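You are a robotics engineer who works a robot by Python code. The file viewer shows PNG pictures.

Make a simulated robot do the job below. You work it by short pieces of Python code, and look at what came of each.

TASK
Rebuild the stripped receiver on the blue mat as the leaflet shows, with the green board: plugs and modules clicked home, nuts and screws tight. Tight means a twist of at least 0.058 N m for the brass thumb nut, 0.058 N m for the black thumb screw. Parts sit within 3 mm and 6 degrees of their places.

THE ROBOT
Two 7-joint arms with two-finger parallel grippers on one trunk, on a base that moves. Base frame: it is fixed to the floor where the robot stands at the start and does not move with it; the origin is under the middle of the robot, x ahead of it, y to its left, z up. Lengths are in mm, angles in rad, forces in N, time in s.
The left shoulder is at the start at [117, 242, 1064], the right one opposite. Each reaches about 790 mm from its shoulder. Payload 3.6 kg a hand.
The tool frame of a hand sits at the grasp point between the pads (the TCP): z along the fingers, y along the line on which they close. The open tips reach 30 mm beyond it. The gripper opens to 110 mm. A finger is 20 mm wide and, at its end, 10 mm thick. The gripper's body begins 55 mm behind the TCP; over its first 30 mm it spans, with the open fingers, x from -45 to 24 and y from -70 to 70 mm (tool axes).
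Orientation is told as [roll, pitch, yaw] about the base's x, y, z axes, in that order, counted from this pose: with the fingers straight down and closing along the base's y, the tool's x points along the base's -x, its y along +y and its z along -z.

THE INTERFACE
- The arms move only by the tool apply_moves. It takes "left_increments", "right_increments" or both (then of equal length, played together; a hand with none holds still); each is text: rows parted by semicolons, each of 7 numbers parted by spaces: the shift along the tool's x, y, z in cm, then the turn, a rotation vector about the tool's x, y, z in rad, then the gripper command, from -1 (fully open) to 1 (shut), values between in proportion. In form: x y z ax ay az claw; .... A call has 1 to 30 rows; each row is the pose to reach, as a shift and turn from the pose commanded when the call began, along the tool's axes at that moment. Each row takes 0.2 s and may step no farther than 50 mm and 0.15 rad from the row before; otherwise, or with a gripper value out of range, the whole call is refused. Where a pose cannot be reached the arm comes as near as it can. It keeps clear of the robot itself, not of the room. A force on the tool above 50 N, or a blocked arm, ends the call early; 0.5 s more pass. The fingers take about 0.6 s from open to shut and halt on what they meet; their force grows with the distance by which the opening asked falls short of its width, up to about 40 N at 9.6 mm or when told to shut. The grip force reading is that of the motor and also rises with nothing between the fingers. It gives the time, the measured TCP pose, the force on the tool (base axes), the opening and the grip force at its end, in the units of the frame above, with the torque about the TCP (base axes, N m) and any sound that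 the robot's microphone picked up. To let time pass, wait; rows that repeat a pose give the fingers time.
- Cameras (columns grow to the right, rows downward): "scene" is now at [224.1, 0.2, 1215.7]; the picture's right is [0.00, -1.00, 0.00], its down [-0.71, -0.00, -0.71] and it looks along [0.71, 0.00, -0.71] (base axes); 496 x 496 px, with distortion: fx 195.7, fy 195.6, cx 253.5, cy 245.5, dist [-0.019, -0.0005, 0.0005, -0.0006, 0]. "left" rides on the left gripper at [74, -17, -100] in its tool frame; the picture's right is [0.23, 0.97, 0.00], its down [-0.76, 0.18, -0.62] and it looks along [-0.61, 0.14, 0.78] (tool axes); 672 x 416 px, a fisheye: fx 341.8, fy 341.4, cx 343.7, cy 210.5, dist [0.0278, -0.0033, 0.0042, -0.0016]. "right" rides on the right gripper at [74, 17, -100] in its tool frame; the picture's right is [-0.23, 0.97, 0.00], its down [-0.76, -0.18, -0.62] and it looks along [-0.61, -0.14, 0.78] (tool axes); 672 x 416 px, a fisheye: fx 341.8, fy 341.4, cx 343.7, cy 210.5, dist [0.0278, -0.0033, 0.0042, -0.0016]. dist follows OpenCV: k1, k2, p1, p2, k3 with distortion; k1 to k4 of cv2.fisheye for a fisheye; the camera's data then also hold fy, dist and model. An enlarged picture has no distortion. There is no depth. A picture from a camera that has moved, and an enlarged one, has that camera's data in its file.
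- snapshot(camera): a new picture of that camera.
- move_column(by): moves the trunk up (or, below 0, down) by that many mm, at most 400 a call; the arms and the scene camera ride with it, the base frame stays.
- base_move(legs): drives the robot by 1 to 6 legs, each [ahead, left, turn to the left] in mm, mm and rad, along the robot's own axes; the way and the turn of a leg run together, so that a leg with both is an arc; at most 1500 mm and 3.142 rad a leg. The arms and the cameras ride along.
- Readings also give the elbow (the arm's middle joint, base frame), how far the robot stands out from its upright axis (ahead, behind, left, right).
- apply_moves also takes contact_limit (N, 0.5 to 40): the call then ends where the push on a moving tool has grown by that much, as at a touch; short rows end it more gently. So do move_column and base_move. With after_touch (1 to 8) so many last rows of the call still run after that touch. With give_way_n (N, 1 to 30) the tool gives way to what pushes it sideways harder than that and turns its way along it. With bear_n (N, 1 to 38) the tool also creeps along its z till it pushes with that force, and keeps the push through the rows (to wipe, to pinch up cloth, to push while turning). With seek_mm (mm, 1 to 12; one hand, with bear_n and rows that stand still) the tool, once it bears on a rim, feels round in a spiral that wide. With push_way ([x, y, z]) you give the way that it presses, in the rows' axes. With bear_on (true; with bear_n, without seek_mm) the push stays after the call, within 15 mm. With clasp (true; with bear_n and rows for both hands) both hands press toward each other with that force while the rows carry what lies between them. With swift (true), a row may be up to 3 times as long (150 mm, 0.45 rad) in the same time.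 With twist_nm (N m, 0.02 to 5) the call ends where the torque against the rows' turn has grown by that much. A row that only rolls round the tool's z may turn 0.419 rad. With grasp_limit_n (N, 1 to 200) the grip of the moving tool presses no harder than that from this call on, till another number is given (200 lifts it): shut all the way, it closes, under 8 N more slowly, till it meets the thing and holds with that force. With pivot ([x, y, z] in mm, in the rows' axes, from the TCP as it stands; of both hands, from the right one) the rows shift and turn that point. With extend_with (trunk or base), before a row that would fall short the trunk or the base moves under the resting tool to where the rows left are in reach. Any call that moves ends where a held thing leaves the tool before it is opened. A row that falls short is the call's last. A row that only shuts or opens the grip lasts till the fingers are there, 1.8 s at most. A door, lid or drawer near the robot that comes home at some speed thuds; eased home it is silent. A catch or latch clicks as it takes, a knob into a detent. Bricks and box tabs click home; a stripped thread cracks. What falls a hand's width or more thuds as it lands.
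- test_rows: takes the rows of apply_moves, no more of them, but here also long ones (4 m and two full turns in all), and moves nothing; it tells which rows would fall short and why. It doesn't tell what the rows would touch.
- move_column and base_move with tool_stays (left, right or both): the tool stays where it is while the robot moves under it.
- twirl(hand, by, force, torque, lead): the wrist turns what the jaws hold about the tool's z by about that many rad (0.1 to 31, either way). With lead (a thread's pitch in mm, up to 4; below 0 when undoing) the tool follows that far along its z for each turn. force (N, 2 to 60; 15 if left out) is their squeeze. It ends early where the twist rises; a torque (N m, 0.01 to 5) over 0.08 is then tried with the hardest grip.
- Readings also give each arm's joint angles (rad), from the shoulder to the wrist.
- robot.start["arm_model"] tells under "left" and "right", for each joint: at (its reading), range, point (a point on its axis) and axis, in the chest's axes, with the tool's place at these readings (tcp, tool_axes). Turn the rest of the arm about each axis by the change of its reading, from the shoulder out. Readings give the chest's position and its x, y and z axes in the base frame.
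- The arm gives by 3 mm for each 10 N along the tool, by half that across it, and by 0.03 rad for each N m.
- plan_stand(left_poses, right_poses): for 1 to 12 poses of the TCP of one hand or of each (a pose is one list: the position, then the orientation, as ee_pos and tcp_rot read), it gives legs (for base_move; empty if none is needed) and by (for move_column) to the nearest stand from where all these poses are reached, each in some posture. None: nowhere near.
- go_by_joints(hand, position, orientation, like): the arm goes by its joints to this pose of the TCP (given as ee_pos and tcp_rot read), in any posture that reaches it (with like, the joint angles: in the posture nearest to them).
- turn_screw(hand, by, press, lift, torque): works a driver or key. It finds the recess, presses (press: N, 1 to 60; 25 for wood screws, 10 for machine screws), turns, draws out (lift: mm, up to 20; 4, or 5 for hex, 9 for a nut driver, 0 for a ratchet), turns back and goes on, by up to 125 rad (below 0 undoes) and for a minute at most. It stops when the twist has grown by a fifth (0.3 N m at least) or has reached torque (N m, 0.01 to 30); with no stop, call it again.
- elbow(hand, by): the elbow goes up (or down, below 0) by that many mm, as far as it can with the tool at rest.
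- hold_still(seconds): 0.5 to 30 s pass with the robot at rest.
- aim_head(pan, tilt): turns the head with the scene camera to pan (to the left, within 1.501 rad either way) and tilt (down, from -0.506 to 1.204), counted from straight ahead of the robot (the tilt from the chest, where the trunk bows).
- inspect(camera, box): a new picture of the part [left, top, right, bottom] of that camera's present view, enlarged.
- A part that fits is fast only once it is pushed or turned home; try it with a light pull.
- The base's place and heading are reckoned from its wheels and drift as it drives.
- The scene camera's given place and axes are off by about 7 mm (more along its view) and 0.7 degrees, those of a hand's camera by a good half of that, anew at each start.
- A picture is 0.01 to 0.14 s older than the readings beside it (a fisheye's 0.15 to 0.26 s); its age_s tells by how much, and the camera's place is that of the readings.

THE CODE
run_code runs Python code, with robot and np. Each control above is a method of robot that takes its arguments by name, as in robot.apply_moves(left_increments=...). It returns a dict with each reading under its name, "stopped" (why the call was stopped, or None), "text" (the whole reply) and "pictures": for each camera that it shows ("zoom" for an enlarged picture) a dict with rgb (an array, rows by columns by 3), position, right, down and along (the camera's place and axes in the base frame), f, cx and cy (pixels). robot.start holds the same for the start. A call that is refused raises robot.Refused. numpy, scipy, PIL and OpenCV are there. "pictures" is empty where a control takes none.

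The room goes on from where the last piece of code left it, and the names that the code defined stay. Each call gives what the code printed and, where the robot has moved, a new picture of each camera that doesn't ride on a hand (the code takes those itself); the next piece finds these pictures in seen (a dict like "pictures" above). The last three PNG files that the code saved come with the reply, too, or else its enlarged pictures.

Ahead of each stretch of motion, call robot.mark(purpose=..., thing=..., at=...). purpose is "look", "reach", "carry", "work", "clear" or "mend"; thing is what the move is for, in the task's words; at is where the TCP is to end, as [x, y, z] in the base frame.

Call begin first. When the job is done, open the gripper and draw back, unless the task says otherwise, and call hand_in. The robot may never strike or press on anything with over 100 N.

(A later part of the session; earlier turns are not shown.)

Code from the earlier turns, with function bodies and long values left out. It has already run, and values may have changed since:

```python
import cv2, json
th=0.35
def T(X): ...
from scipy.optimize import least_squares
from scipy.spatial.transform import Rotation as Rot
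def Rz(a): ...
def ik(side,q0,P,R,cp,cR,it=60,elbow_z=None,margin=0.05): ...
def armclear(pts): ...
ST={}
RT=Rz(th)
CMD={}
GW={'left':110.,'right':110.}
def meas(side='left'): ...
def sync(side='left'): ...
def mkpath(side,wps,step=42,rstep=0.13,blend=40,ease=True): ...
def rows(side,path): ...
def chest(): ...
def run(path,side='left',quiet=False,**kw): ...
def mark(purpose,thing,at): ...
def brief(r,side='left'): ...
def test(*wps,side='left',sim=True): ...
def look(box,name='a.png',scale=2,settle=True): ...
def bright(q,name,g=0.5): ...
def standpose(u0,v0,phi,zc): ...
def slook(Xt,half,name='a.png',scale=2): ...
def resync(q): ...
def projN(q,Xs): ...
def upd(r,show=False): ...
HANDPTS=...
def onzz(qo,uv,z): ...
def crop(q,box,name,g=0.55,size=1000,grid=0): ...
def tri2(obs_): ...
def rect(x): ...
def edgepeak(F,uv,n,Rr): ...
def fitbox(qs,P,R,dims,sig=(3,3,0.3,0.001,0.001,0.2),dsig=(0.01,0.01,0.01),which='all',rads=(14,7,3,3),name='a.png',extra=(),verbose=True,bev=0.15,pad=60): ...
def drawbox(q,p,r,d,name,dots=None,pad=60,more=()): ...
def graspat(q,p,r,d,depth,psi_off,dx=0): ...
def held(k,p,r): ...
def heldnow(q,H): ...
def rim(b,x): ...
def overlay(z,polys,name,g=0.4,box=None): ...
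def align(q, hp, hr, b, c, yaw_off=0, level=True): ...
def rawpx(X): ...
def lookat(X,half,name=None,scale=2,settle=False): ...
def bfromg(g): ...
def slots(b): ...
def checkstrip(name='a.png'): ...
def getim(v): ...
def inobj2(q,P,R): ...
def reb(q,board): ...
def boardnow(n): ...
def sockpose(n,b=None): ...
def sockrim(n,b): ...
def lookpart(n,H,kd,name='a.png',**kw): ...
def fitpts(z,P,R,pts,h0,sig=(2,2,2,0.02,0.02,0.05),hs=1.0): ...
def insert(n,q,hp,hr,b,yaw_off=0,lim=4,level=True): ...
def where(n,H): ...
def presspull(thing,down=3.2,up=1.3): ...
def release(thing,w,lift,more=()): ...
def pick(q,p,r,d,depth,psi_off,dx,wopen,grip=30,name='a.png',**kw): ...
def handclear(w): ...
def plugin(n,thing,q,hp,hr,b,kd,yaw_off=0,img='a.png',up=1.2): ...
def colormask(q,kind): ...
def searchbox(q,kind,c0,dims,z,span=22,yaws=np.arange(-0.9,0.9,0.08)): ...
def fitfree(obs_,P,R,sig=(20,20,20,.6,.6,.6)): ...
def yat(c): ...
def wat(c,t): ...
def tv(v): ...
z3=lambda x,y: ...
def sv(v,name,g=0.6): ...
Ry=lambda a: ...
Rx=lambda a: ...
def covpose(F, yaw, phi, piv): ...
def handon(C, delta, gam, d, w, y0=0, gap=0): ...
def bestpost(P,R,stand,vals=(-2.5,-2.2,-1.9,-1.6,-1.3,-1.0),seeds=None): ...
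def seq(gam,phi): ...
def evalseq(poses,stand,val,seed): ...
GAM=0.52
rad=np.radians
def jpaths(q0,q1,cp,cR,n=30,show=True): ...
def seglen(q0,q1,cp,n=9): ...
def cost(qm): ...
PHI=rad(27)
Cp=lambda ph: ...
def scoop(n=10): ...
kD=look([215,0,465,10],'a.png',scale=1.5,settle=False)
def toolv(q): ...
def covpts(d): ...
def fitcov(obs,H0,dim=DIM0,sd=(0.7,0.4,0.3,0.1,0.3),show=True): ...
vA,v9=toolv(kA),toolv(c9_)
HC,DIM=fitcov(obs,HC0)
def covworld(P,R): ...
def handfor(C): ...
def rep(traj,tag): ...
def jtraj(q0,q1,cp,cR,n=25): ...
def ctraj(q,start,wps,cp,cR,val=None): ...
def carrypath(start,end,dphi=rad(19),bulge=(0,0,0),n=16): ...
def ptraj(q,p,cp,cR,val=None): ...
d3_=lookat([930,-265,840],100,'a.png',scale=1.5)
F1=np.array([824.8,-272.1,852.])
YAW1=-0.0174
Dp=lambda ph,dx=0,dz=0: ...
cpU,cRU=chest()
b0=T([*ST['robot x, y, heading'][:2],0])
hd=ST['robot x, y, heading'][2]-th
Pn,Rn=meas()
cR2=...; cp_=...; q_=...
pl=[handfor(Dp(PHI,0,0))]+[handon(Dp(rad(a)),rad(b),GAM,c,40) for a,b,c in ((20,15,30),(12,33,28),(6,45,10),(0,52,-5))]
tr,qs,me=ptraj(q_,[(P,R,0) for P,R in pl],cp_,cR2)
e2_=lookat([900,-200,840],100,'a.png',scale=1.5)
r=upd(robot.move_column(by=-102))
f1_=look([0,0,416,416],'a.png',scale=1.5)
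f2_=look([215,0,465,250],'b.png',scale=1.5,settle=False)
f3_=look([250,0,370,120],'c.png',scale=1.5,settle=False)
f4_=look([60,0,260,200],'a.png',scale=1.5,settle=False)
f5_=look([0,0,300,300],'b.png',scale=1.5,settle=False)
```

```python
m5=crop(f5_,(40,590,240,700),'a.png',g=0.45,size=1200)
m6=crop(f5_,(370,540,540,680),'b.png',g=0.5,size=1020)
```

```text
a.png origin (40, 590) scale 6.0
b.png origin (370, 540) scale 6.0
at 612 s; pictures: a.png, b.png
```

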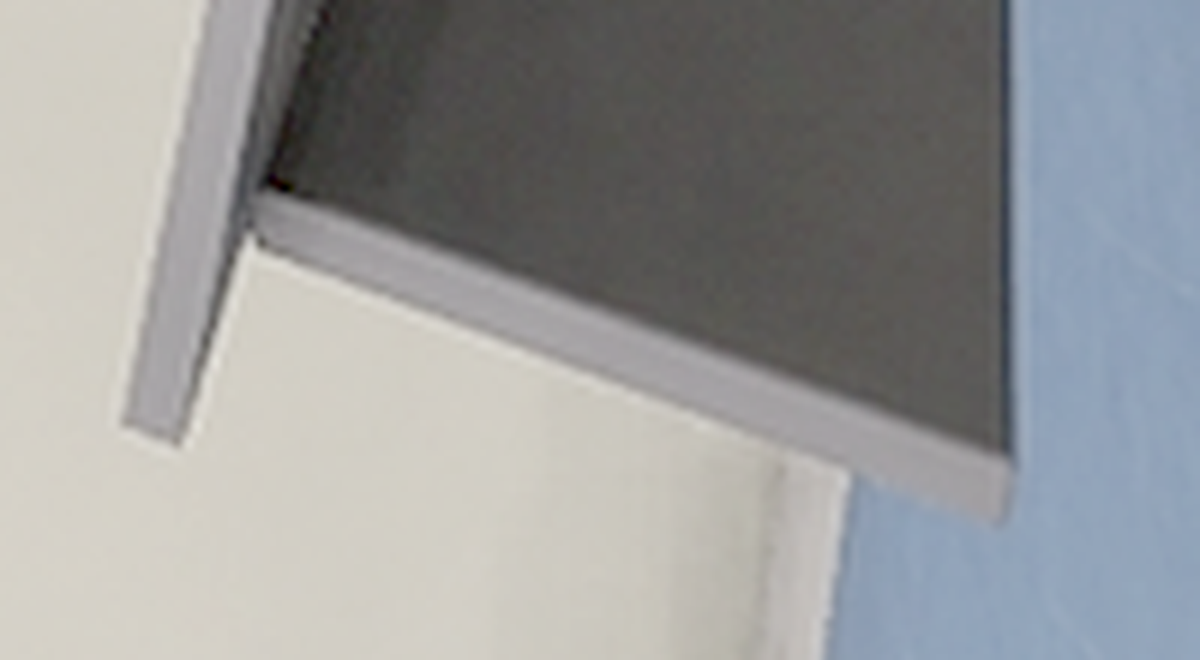

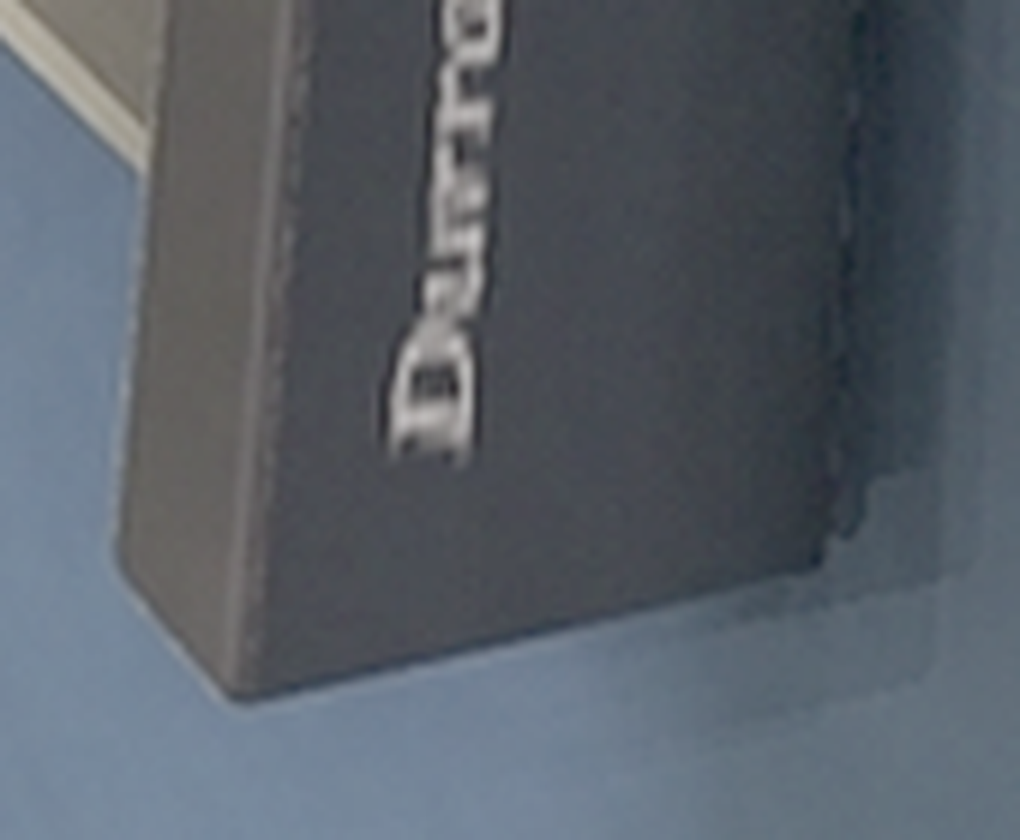

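```python
def genfit(obs,model,H0,dim,sd,extra=None,show=True):
    def f(x):
        P=H0[0]+x[:3]; R=Rot.from_rotvec(x[3:6]).as_matrix()@H0[1]; M=model(x[6:]); out=[]
        for v,nm,uv,sg in obs:
            X=np.array(M[nm],float); u=projN(v,P+X@R.T)
            if X.ndim==1: out+=list((u-uv)/sg)
            else: d=(u[1]-u[0])/np.linalg.norm(u[1]-u[0]); e=np.array(uv)-u[0]; out.append((d[0]*e[1]-d[1]*e[0])/sg)
        out+=list((x[6:]-dim)/np.array(sd))
        if extra: out+=list(extra(P,R,x[6:]))
        return np.array(out)
    s=least_squares(f,np.r_[np.zeros(6),dim]); P=H0[0]+s.x[:3]; R=Rot.from_rotvec(s.x[3:6]).as_matrix()@H0[1]
    if show: print(' res',s.fun.round(1).tolist()); print(' dims',s.x[6:].round(2).tolist(),'sd',np.sqrt(np.diag(np.linalg.inv(s.jac.T@s.jac))).round(3).tolist())
    return (P,R),s.x[6:]
def covm(d):
    L,H,S,t,ts,W,hx=d
    return dict(bt=(L,W,0),bb=(L,W,-H),fbi=(S,W,-H),fbo=(S,W+ts,-H),fti=(S,W,0),ct=(0,W+ts,t),cb=(0,W+ts,0),hole=(L-hx,60.1,0),
      Ft=((0,0,t),(0,100,t)),Fb=((0,0,0),(0,100,0)),Bb=((L,0,0),(L,100,0)),Sb=((S,W,-H),(L,W,-H)))
v3,v5,v2=toolv(f3_),toolv(f5_),toolv(f2_)
obs=[(vA,'bt',(431,790),2.5),(vA,'bb',(755,878),2),(v3,'bt',(201,771),2.5),(v3,'bb',(517,859),2),(v3,'hole',(308,168),2),
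 (v5,'fbi',m5(1014,462),0.8),(v5,'fbo',m5(1005,530),0.8),(v5,'fti',m5(262,185),1.2),(v5,'ct',m5(120,425),0.8),(v5,'cb',m5(180,447),0.8),
 (vA,'Ft',(368,0),2),(vA,'Ft',(162,1005),2),(vA,'Fb',(418,0),2),(vA,'Fb',(223,1005),2),(vA,'Bb',(575,0),2),(toolv(kD),'Sb',(632,1005),1.5),(toolv(kD),'Ft',(231,1005),1.5)]
HC2,DC=genfit(obs,covm,HC,np.array([158.8,36.6,8.6,3.05,2.1,131.7,10.3]),(0.7,0.5,0.4,0.1,0.3,1.5,0.4),lambda P,R,d:[((R.T@(np.array([0,0,12.])-P))[2]-d[3]/2)/0.5])
def chm(d):
    hx,bx,W,Hs,Wp,Hb,pt,pz=d
    return dict(hR=(hx,-60.1,0),hL=(hx,60.1,0),bw=(bx,W,0),sw=(bx,W,-Hs),SW=((bx,W,-Hs),(10,W,-Hs)),BW=((bx,0,0),(bx,W,0)),pf=(0,Wp,pz),pb=(pt,Wp,pz),p0=(0,Wp,-Hb),PB=((pt,0,pz),(pt,Wp,pz)),P0=((0,0,-Hb),(0,Wp,-Hb)))
obs2=[(f2_,'hR',(739,71),1),(f2_,'hL',(657,559),1),(f3_,'hL',(572,189),1.5),(f3_,'bw',(443,768),2.5),(f3_,'sw',(630,777),3),(f3_,'SW',(838,1005),2),(f5_,'SW',m6(143,178),0.8),(f4_,'SW',(308,1005),1.5),
 (f5_,'pf',m6(236,708),1),(f5_,'pb',m6(113,570),1),(f5_,'p0',m6(822,568),1.2),(f4_,'PB',(424,0),2),(f4_,'PB',(347,1000),2),(f4_,'P0',(687,5),3)]
CH,DH=genfit(obs2,chm,(F1,Rz(YAW1)),np.array([149.6,156.8,130.3,26,130.6,51,8.0,0]),(0.8,0.8,0.7,1.5,1.5,1.5,0.4,1.0),lambda P,R,d:[R[2,0]/0.005,R[2,1]/0.005,(d[1]-d[0]-7.4)/0.4,(P[2]-d[5]-800.7)/1.5])
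Pt,Rt=f3_['pose']; CW=(Pt+Rt@HC2[0],Rt@HC2[1])
print('chassis',CH[0].round(2),Rot.from_matrix(CH[1]).as_euler('ZYX').round(4))
toch=lambda x:(CH[1].T@(CW[0]+CW[1]@np.array(x,float)-CH[0])).round(2)
print('cover in chassis: euler',Rot.from_matrix(CH[1].T@CW[1]).as_euler('ZYX').round(4))
for n_,x in covm(DC).items():
    if np.ndim(x)==1: print(n_,toch(x))
print('bb right',toch((DC[0],-DC[5],-DC[1])),'back mid',toch((DC[0],0,0)))
```

```text
res [-0.2, 0.2, -0.3, 0.4, -0.7, 0.1, -0.6, -0.8, -0.1, -0.1, 0.1, 0.5, -0.0, -0.4, -0.7, 0.5, 0.5, -0.3, 0.8, 0.1, -1.7, 0.1, 1.3, -0.6, 1.9, -0.3, 0.3, -0.2, 1.1, 0.9, -1.1, 1.4, -0.7, 0.0, 0.2]
 dims [158.67, 37.16, 8.97, 2.94, 2.53, 130.62, 10.31] sd [0.502, 0.133, 1.005, 0.001, 0.004, 0.001, 0.667, 0.304, 0.199, 0.071, 0.185, 0.469, 0.398]
 res [-1.5, 0.8, -0.2, -0.9, 0.8, 0.1, -0.1, 1.9, -3.0, 1.3, 4.5, 1.9, -3.6, -0.2, 0.5, -1.0, -1.3, 2.3, 0.5, 2.9, -1.6, -1.4, -1.1, -0.6, -0.4, -0.9, 1.7, -1.3, -1.4, 0.0, 0.2, 0.6, 0.6, 1.1]
 dims [148.73, 156.36, 130.0, 24.65, 133.12, 49.11, 7.44, 0.02] sd [0.441, 0.402, 0.54, 0.002, 0.003, 0.002, 0.438, 0.478, 0.306, 0.386, 0.511, 0.742, 0.229, 0.614]
chassis [ 824.85 -274.7   851.43] [-0.01 -0.    0.  ]
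cover in chassis: euler [-0.02  0.48 -0.  ]
bt [159.3  132.33  30.01]
bb [142.27 132.48  -3.02]
fbi [  9.22 134.58  65.57]
fbo [  9.26 137.11  65.56]
fti [ 26.25 134.43  98.6 ]
ct [ 19.66 137.07 105.31]
cb [ 18.32 137.08 102.7 ]
hole [149.13  61.97  34.93]
bb right [ 138.54 -128.72   -2.29] back mid [157.43   1.73  30.37]
at 612 s; pictures: none, as the robot has not moved
```

```python
def edgepts(q,p0,p1,n=25,rad_=7,ch=None,sign=0):
    im=q['img'].astype(float); g=im.mean(2) if ch is None else im@np.array(ch,float); g=cv2.GaussianBlur(g,(0,0),1.2)
    from scipy.ndimage import map_coordinates as mcx
    p0=np.array(p0,float);p1=np.array(p1,float); d=(p1-p0)/np.linalg.norm(p1-p0); nn=np.array([d[1],-d[0]]); s=np.arange(-rad_,rad_+.01,0.25); out=[]
    for t in np.linspace(0.02,0.98,n):
        c=p0+(p1-p0)*t; pr=np.mean([mcx(g,[(c[1]+k*d[1]+s*nn[1]),(c[0]+k*d[0]+s*nn[0])],order=1,mode='nearest') for k in range(-5,6)],0); gr=np.gradient(pr)
        i=np.argmax(np.abs(gr) if sign==0 else sign*gr); out.append(c+s[i]*nn)
    return np.array(out)
def line3(q,pts,z,ax=1):
    X=np.array([onzz(q,p,z) for p in pts]); a,b=X[:,ax],X[:,1-ax]; k=np.polyfit(a,b,1); r=b-np.polyval(k,a); ok=np.abs(r)<max(0.15,2*np.median(np.abs(r))); k=np.polyfit(a[ok],b[ok],1)
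    return 'yaw %.4f at %s..%s rms %.2f'%((-k[0] if ax==1 else k[0]),np.round([np.polyval(k,a[0]),a[0]],1),np.round([np.polyval(k,a[-1]),a[-1]],1),np.std((b-np.polyval(k,a))[ok]))
print('f4 panel back',line3(f4_,edgepts(f4_,(424,0),(414,235)),851.4),'|',line3(f4_,np.vstack([edgepts(f4_,(424,0),(414,235)),edgepts(f4_,(356,870),(347,1000))]),851.4))
print('e2 panel back',line3(e2_,np.vstack([edgepts(e2_,(712,120),(703,315)),edgepts(e2_,(686,820),(681,960))]),851.4))
print('f3 back wall inner top',line3(f3_,edgepts(f3_,(523,290),(444,760),rad_=5),851.4))
print('e2 back wall',line3(e2_,edgepts(e2_,(153,0),(77,610),rad_=4),851.4))
print('d3 back wall outer',line3(d3_,edgepts(d3_,(110,592),(590,1000),rad_=6),851.4))
for z in (825.5,827):
    print(z,'SW f5',line3(f5_,edgepts(f5_,(230,402),(392,568),ch=(1,0,-1)),z,0),' e2',line3(e2_,edgepts(e2_,(155,628),(675,976),ch=(1,0,-1)),z,0),' f3',line3(f3_,edgepts(f3_,(665,815),(835,1000),rad_=10,ch=(1,0,-1)),z,0))
print('holes f2',onzz(f2_,(739,71),851.4),onzz(f2_,(657,559),851.4))
```

```text
f4 panel back yaw 0.1091 at [ 834.3 -305.4]..[ 830.4 -269.8] rms 0.56 | yaw -0.0074 at [ 831.9 -305.4]..[ 832.9 -166.4] rms 0.84
e2 panel back yaw -0.0211 at [ 831.  -309.6]..[ 834.2 -158.3] rms 0.05
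f3 back wall inner top yaw -0.0138 at [ 983.7 -200.3]..[ 984.4 -147.5] rms 0.06
e2 back wall yaw -0.0070 at [ 984.2 -352. ]..[ 985.6 -151.7] rms 0.96
d3 back wall outer yaw -0.0225 at [ 983.1 -387.8]..[ 987.5 -193. ] rms 0.19
825.5 SW f5 yaw -0.0186 at [-145.3  977.1]..[-143.   854.7] rms 0.06  e2 yaw -0.0168 at [-144.9  974.9]..[-142.7  848.8] rms 0.02  f3 yaw -0.0189 at [-145.4  974.1]..[-144.7  939.5] rms 0.02
827 SW f5 yaw -0.0186 at [-146.3  974.9]..[-144.   853.6] rms 0.06  e2 yaw -0.0168 at [-145.5  973.5]..[-143.4  848.1] rms 0.02  f3 yaw -0.0189 at [-146.3  971.9]..[-145.7  937.6] rms 0.02
holes f2 [ 972.48 -336.08  851.4 ] [ 974.6  -215.49  851.4 ]
at 612 s; pictures: none, as the robot has not moved
```

```python
sw5=edgepts(f5_,(230,402),(392,568),ch=(1,0,-1)); sw3=edgepts(f3_,(665,815),(835,1000),rad_=10,ch=(1,0,-1)); bw3=edgepts(f3_,(523,290),(444,760),rad_=5)
obs2=[(f2_,'hR',(739,71),1),(f2_,'hL',(657,559),1),(f3_,'hL',(572,189),1.5),(f3_,'bw',(443,768),2.5),(f3_,'sw',(630,777),3),(f3_,'SW',sw3[1],1.5),(f3_,'SW',sw3[-2],1.5),(f5_,'SW',sw5[1],0.5),(f5_,'SW',sw5[-2],0.5),
 (f5_,'pf',m6(236,708),1),(f5_,'pb',m6(113,570),1),(f5_,'p0',m6(822,568),1.2),(f4_,'PB',(347,1000),2)]
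CH,DH=genfit(obs2,chm,(F1,Rz(YAW1)),np.array([149.3,156.6,130.2,25.5,132,50.5,8.0,0]),(0.8,0.8,0.7,1.5,2,1.5,0.4,0.6),lambda P,R,d:[R[2,0]/0.004,R[2,1]/0.004,(d[1]-d[0]-7.4)/0.4,(P[2]-d[5]-800.7)/1.5,(R[1,0]+0.0185)/0.002])
print('chassis',CH[0].round(2),Rot.from_matrix(CH[1]).as_euler('ZYX').round(4).tolist())
print('cover in chassis: euler',Rot.from_matrix(CH[1].T@CW[1]).as_euler('ZYX').round(4).tolist())
for n_ in ('bt','bb','fbi','hole'): print(n_,toch(covm(DC)[n_]))
HC=HC2; LC=DC[0]
def seat(ph,b=0,h=0,y=0,roll=0,ch=None):
    # cover tilted ph, its back edge b behind the wall's outer face, h above resting on that wall's edge
    P,R=ch or CH; XB=159.2; Rr=Rx(roll)@Ry(ph); back_=np.array([XB+b,y,h-max(b,0)*np.tan(ph)])
    return P+R@(back_-Rr@[LC,0,0]),R@Rr
for phs in (22,18,15,12):
    wps=[handfor(seat(rad(24),5,32,2)),handfor(seat(rad(22),5,0)),handfor(seat(rad(phs),5,0))]
    print(phs,wps[-1][0].round(1),'low',(wps[-1][0]+HANDPTS[4:]@wps[-1][1].T)[:,2].min().round(),end=' '); test(*wps)
```

```text
res [-0.1, 0.5, -0.3, -0.8, 0.6, 0.3, -0.2, 0.7, -1.0, 0.2, 0.1, 0.2, 0.2, 0.4, -0.2, 0.6, -0.4, -0.9, 0.9, 0.3, -0.1, -0.1, -0.0, -0.2, 0.1, 0.1, -0.8, -1.8, -1.0, 0.4, -0.1, -0.1, 0.9, -0.6]
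 dims [149.22, 156.59, 130.09, 25.63, 132.2, 49.23, 7.29, -0.6] sd [0.433, 0.29, 0.492, 0.002, 0.003, 0.002, 0.421, 0.46, 0.298, 0.368, 0.51, 0.716, 0.226, 0.475]
chassis [ 824.11 -272.82  851.34] [-0.0197, -0.0017, -0.0003]
cover in chassis: euler [-0.0021, 0.4765, 0.0007]
bt [158.51 132.24  30.47]
bb [141.46 132.3   -2.55]
fbi [  8.44 132.58  66.12]
hole [149.18  61.74  35.16]
22 [ 841.5 -278.7  910.3] low 867.0 test: every row is in reach
 sim: err 0.0 q [0.14, 1.31, -1.01, 1.98, 1.35, -2.71, 2.04] elbow [ 766. -169. 1165.] d 378 leaflet clearance 85
18 [ 837.6 -278.6  900.3] low 853.0 test: every row is in reach
 sim: err 0.0 q [0.37, 1.28, -1.31, 1.93, 1.45, -2.8, 2.25] elbow [ 769. -189. 1158.] d 390 leaflet clearance 85
15 [ 835.2 -278.6  892.6] low 843.0 test: every row is in reach
 sim: err 0.0 q [0.7, 1.24, -1.73, 1.88, 1.56, -2.81, 2.42] elbow [ 775. -219. 1161.] d 401 leaflet clearance 85
12 [ 833.2 -278.5  884.8] low 833.0 test: every row is in reach
 sim: err 0.0 q [0.95, 1.15, -2.09, 1.83, 1.64, -2.76, 2.53] elbow [ 777. -254. 1161.] d 413 leaflet clearance 85
at 612 s; pictures: scene
```

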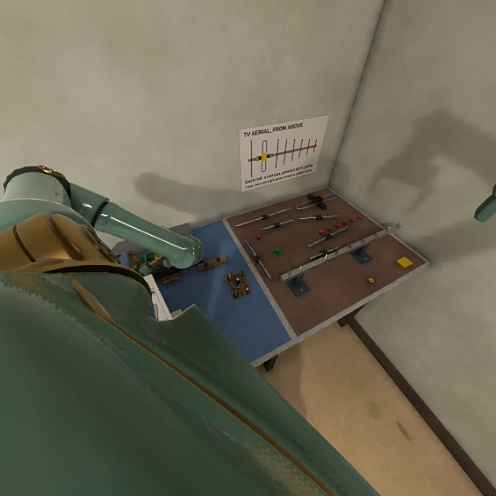

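```python
CMD['left']=f3_['pose']; GW['left']=0
mark('carry','cover',handfor(seat(rad(12),2,0))[0])
W=[handfor(seat(rad(25.5),-5,19,2.8,-0.045)),handfor(seat(rad(25),-5,8.5,2.8,-0.045)),handfor(seat(rad(25),-5,7.5,0.2,-0.045))]
p=mkpath('left',W,step=3.5,rstep=0.02,blend=1); print(len(p))
r=run(p,contact_limit=3)
g1_=look([250,0,370,120],'a.png',scale=1.5); bright(g1_,'a.png',0.45); print(RT.T@np.array(ST['left_mean force']),RT.T@np.array(ST['left_torque']))
g2_=look([215,0,465,250],'b.png',scale=1.5,settle=False); bright(g2_,'b.png',0.45)
print(g1_['pose'][0]-W[-1][0],Rot.from_matrix(g1_['pose'][1]@W[-1][1].T).as_rotvec().round(4).tolist())
```

```text
11
t 614.7 stop: None | P [835.7, -274.1, 927.0] rpy [1.17, 0.164, -1.121] F [0.2, 0.5, -2.6] M [0.12, 0.18, 0.13] w 2.5 gf 40.0
   q [0.13, 1.4, -1.0, 2.09, 1.35, -2.62, 2.02] elbow [ 773. -165. 1194.] cmd [ 834.9 -275.3  927.5]
[-0.35  0.21 -2.41] [0.08 0.17 0.05]
[-0.57 -0.86 -0.02] [-0.0008, -0.0038, -0.0005]
at 615 s; pictures: scene, a.png, b.png
```

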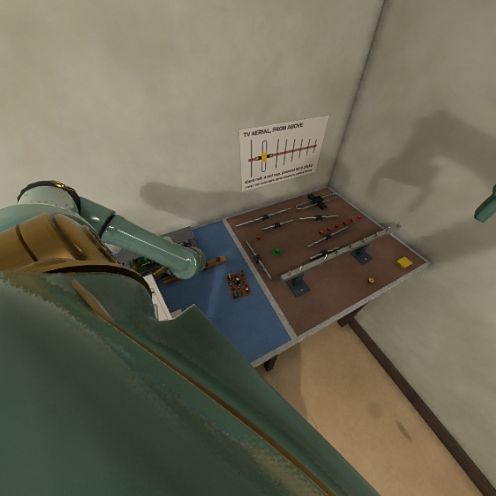

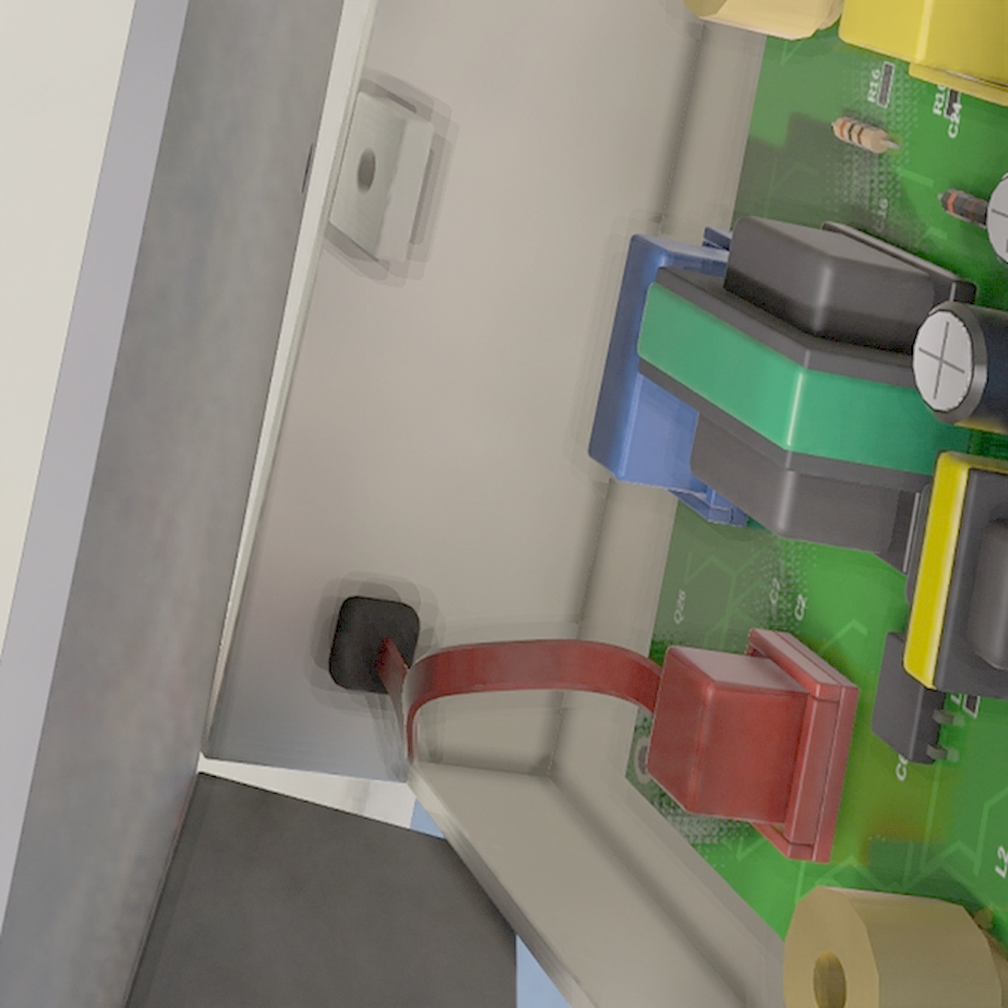

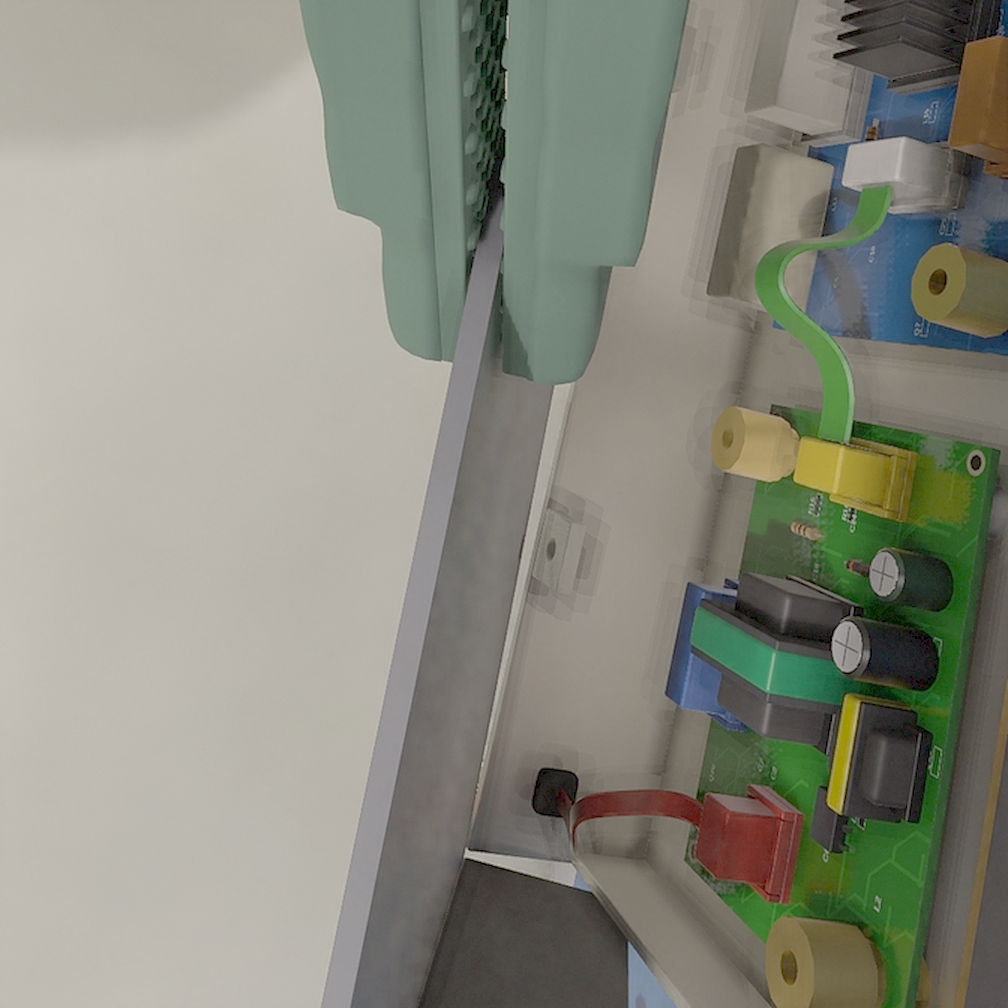

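```python
W=[handfor(seat(rad(25),-5,5.5,-0.3,-0.03)),handfor(seat(rad(24.5),-5,3.3,-0.8,-0.012)),handfor(seat(rad(24),-4,1.8,-0.3,0))]
p=mkpath('left',W,step=3,rstep=0.012,blend=0.5); print(len(p))
r=run(p,contact_limit=2.5)
g3_=look([250,0,370,120],'a.png',scale=1.5); bright(g3_,'a.png',0.45); f_=upd(robot.hold_still(seconds=0.5)); print(RT.T@np.array(ST['left_mean force']),RT.T@np.array(ST['left_torque']))
print(g3_['pose'][0]-W[-1][0],Rot.from_matrix(g3_['pose'][1]@W[-1][1].T).as_rotvec().round(4).tolist())
sg=slook([900,-400,870],40,'b.png',scale=1.5); bright(sg,'b.png',0.55)
```

```text
6
t 616.9 stop: None | P [835.0, -278.1, 919.4] rpy [1.206, 0.196, -1.113] F [0.1, 0.4, -2.4] M [0.04, 0.12, 0.06] w 2.5 gf 39.7
   q [0.14, 1.34, -1.0, 2.04, 1.4, -2.72, 2.06] elbow [ 766. -167. 1176.] cmd [ 834.7 -278.8  919.2]
[ 0.15  0.01 -2.41] [0.02 0.14 0.01]
[-0.36 -0.27 -0.61] [-0.0026, -0.0024, 0.0004]
at 618 s; pictures: scene, a.png, b.png
```

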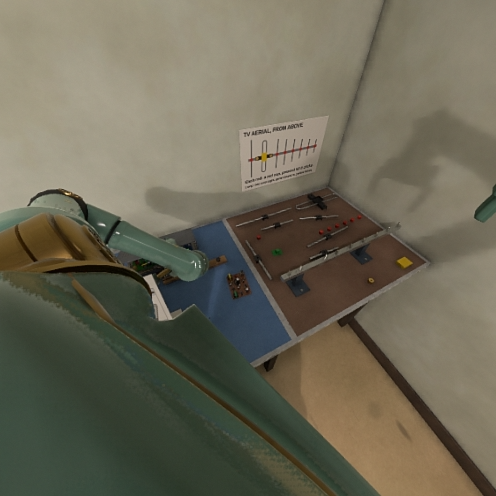

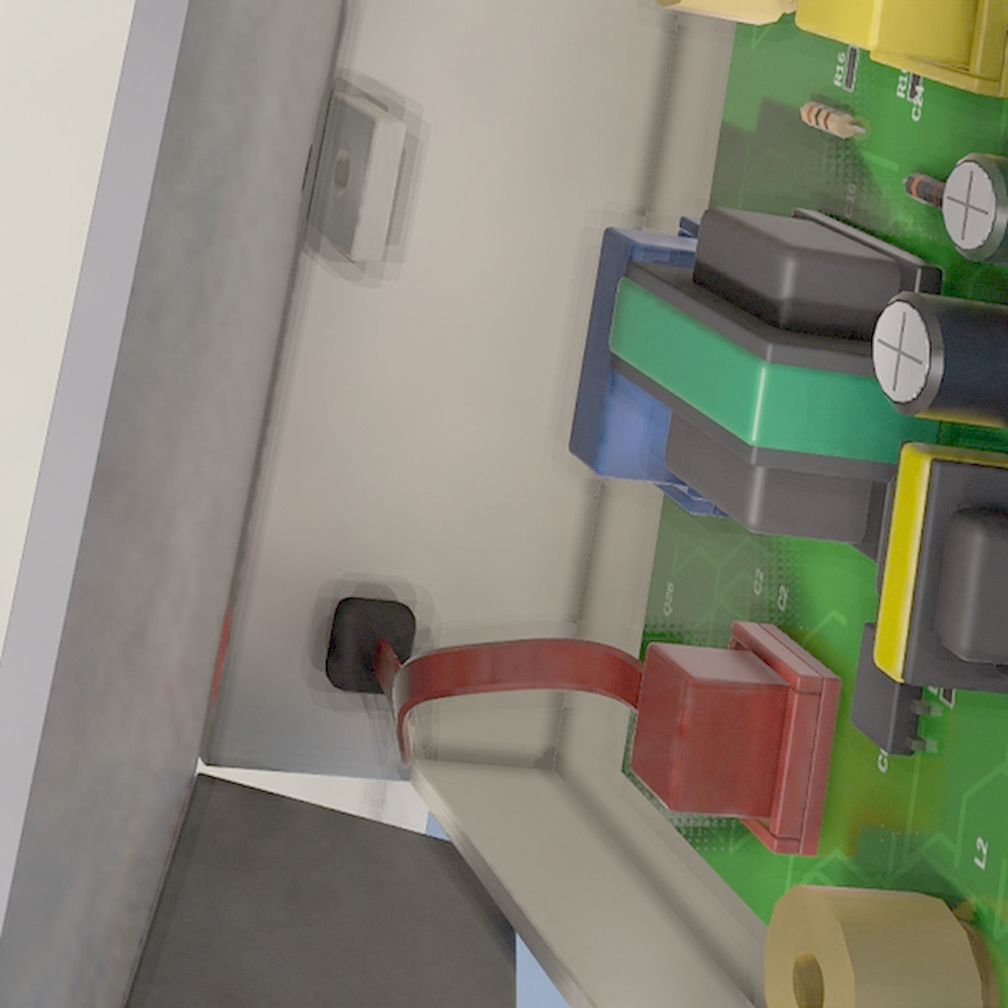

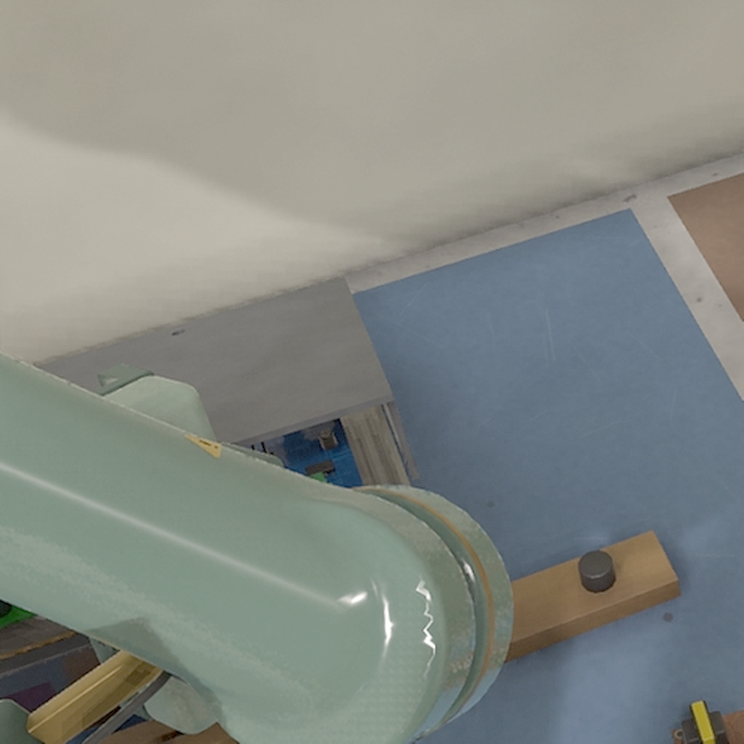

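```python
W=[handfor(seat(rad(23),1,2.8,0)),handfor(seat(rad(20.5),6.5,2.2,0)),handfor(seat(rad(16),6.5,1.8,0))]
p=mkpath('left',W,step=3.5,rstep=0.02,blend=2); print(len(p))
r=run(p,contact_limit=2.5)
g4_=look([0,0,300,300],'a.png',scale=1.5); bright(g4_,'a.png',0.5); print(RT.T@np.array(ST['left_mean force']),RT.T@np.array(ST['left_torque']))
print(g4_['pose'][0]-W[-1][0],Rot.from_matrix(g4_['pose'][1]@W[-1][1].T).as_rotvec().round(4).tolist())
m7=crop(g4_,(40,560,300,720),'b.png',g=0.45,size=1300)
```

```text
9
t 620.3 stop: None | P [838.4, -279.8, 897.1] rpy [1.333, 0.14, -1.093] F [-0.5, 0.4, -2.3] M [0.05, 0.22, 0.0] w 2.5 gf 39.6
   q [0.43, 1.26, -1.39, 1.9, 1.51, -2.87, 2.34] elbow [ 766. -193. 1155.] cmd [ 837.4 -278.6  896.6]
[ 0.31 -0.27 -2.96] [-0.01  0.24  0.01]
[ 0.69 -1.55 -0.43] [0.0037, 0.0019, 0.0]
b.png origin (40, 560) scale 5.0
at 621 s; pictures: scene, a.png, b.png
```

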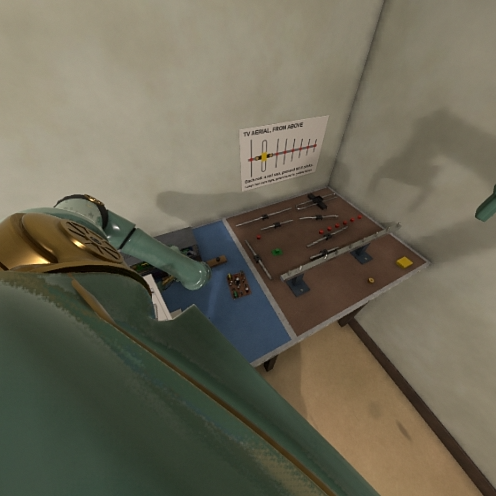

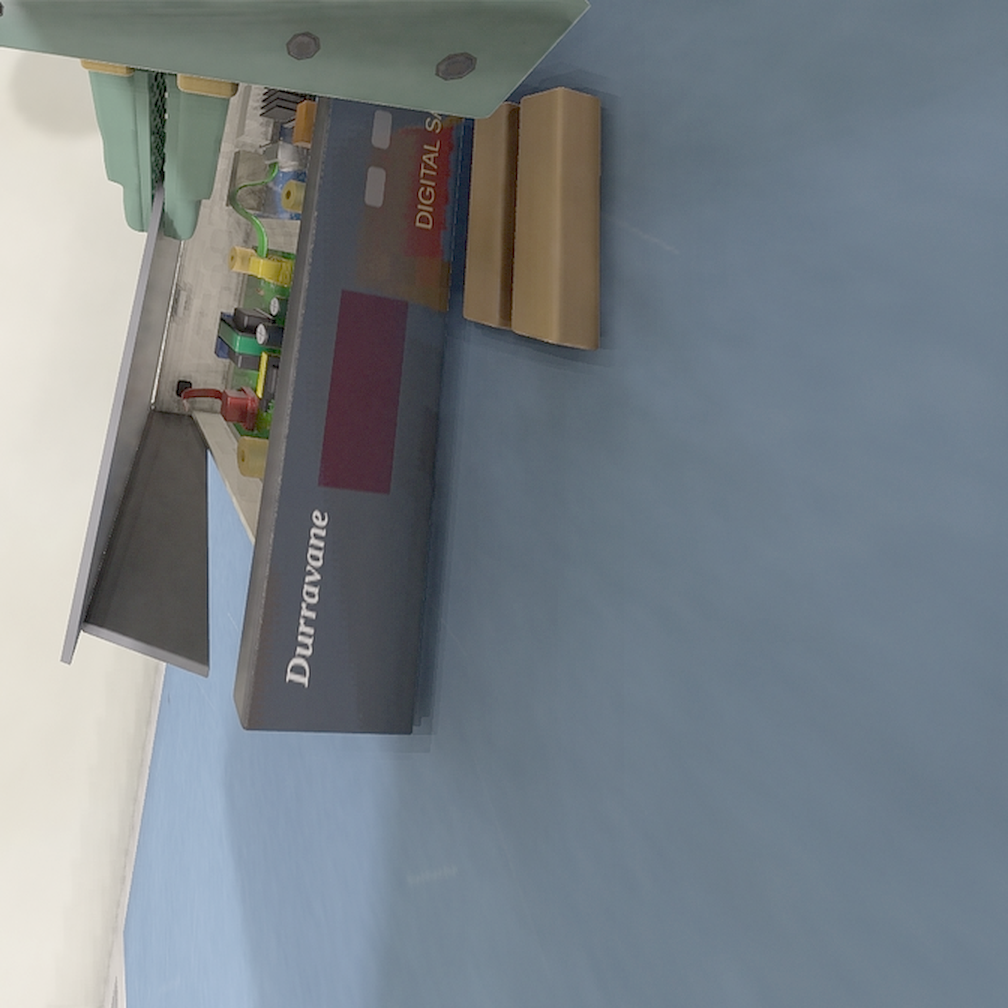

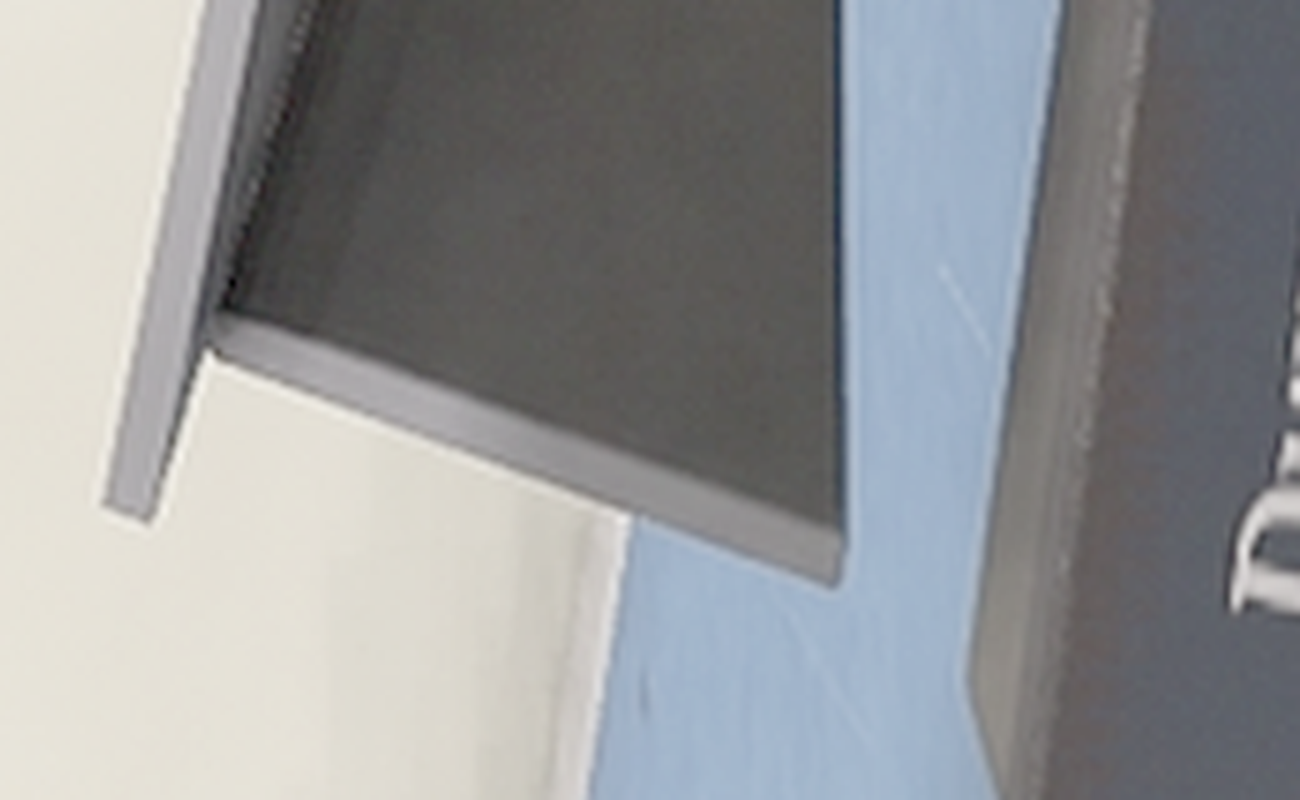

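```python
g5_=look([250,0,370,120],'a.png',scale=1.5,settle=False); bright(g5_,'a.png',0.45)
m8=crop(g4_,(210,660,450,760),'b.png',g=0.5,size=1200)
M=chm(DH)
for n_ in ('pf','pb','p0'): u_=projN(g4_,CH[0]+CH[1]@np.array(M[n_],float)); print(n_,u_.round(1),((u_-[210,660]+.5)*5-.5).round(0))
for n_ in ('hL','bw','sw'): print(n_,projN(g5_,CH[0]+CH[1]@np.array(M[n_],float)).round(1))
Pt,Rt=g4_['pose']; CW=(Pt+Rt@HC[0],Rt@HC[1])
print(Rot.from_matrix(CH[1].T@CW[1]).as_euler('ZYX').round(4).tolist(),[(n_,toch(covm(DC)[n_]).tolist()) for n_ in ('bt','fbi','hole')],toch((DC[2],-DC[5],-DC[1])))
```

```text
b.png origin (210, 660) scale 5.0
pf [244.  737.9] [172. 391.]
pb [233.8 701.9] [121. 211.]
p0 [416.1 741.2] [1032.  408.]
hL [337.1 197.7]
bw [207.4 821.2]
sw [426.3 850.1]
[0.0011, 0.2812, 0.0038] [('bt', [166.33, 129.24, -0.3]), ('fbi', [12.2, 129.22, 5.54]), ('hole', [156.43, 58.72, 2.3])] [  12.2  -132.01    4.6 ]
at 621 s; pictures: a.png, b.png
```

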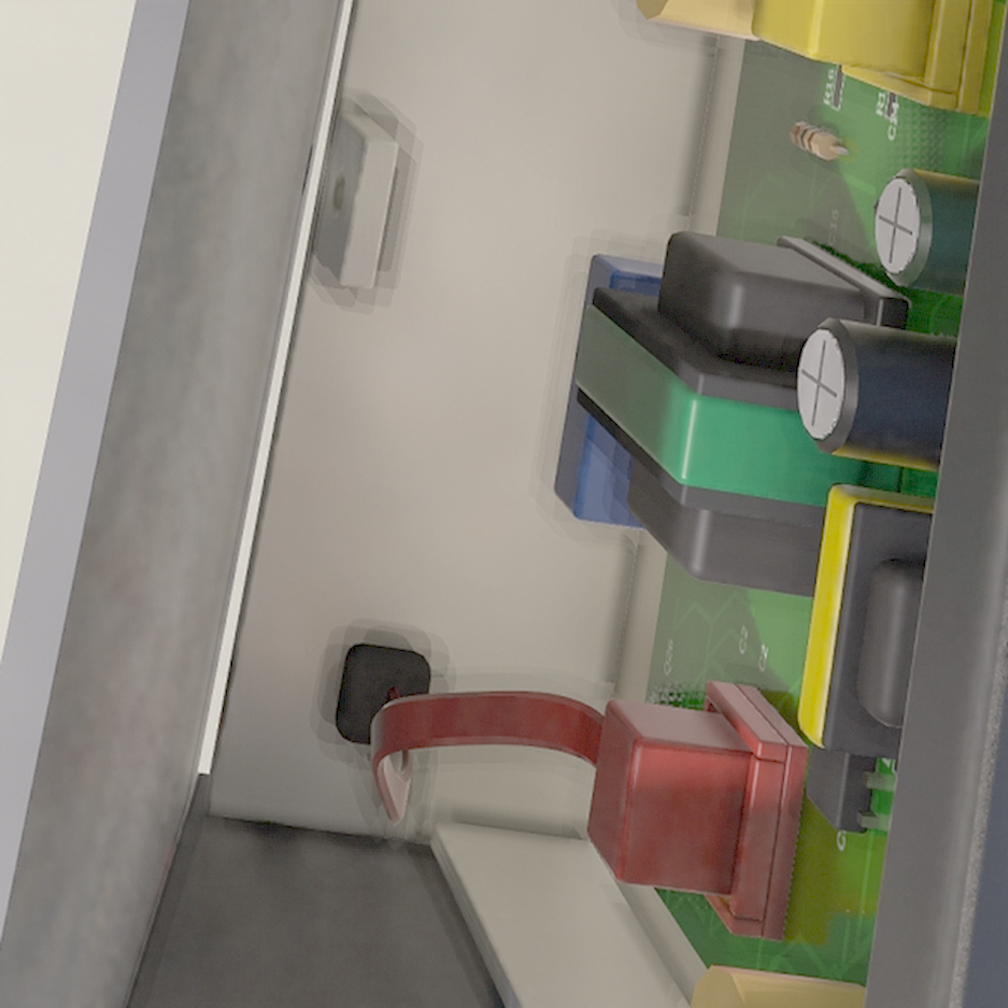

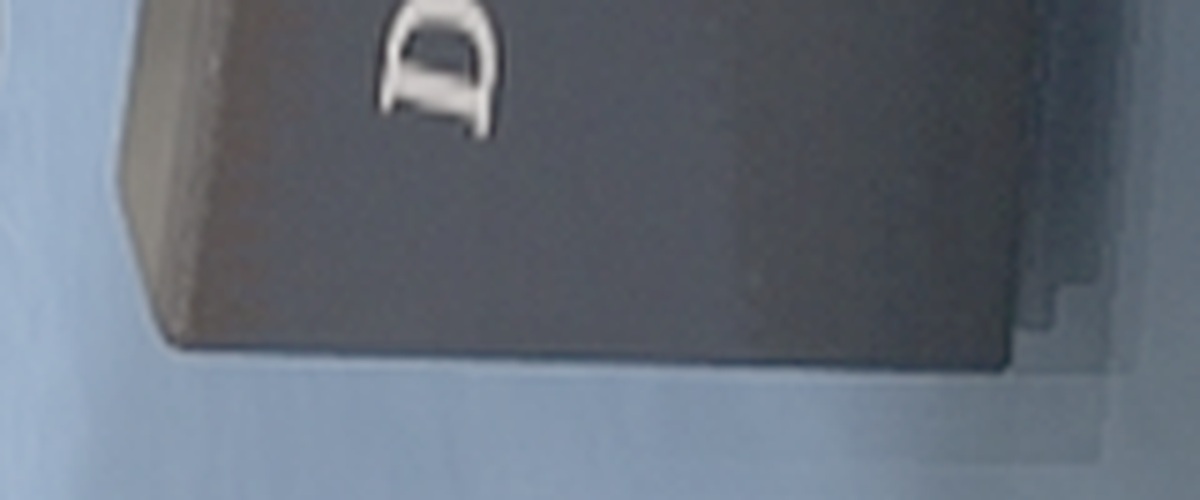

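```python
W=[handfor(seat(rad(13),5.8,1.2,0)),handfor(seat(rad(11.8),3.6,0.2,0)),handfor(seat(rad(11.8),3.0,-0.9,0))]
p=mkpath('left',W,step=2.5,rstep=0.015,blend=1); print(len(p),robot.test_rows(left_increments=rows('left',p))['text'])
r=run(p,contact_limit=3)
g6_=look([0,0,300,300],'a.png',scale=1.5); bright(g6_,'a.png',0.5); print(RT.T@np.array(ST['left_mean force']),RT.T@np.array(ST['left_torque']))
print(g6_['pose'][0]-W[-1][0],Rot.from_matrix(g6_['pose'][1]@W[-1][1].T).as_rotvec().round(4).tolist())
g7_=look([250,0,370,120],'b.png',scale=1.5,settle=False); bright(g7_,'b.png',0.45)
print('tip in cover',HC[1].T@(np.array([0,0,30.])-HC[0]),HC[1].T@(np.array([-10,0,30.])-HC[0]))
```

```text
7 every row is in reach
t 622.7 stop: None | P [832.5, -278.9, 884.6] rpy [1.401, 0.096, -1.084] F [-0.2, 0.7, -0.5] M [-0.08, -0.02, 0.08] w 2.5 gf 40.1
   q [0.84, 1.17, -1.96, 1.82, 1.67, -2.85, 2.58] elbow [ 773. -243. 1156.] cmd [ 831.1 -278.5  883.8]
[ 0.89  0.26 -1.18] [-0.05 -0.05  0.04]
[ 0.93 -1.21 -0.99] [-0.0003, -0.0073, 0.0005]
tip in cover [26.05  9.2   1.65] [30.96  0.49  1.65]
at 623 s; pictures: scene, a.png, b.png
```

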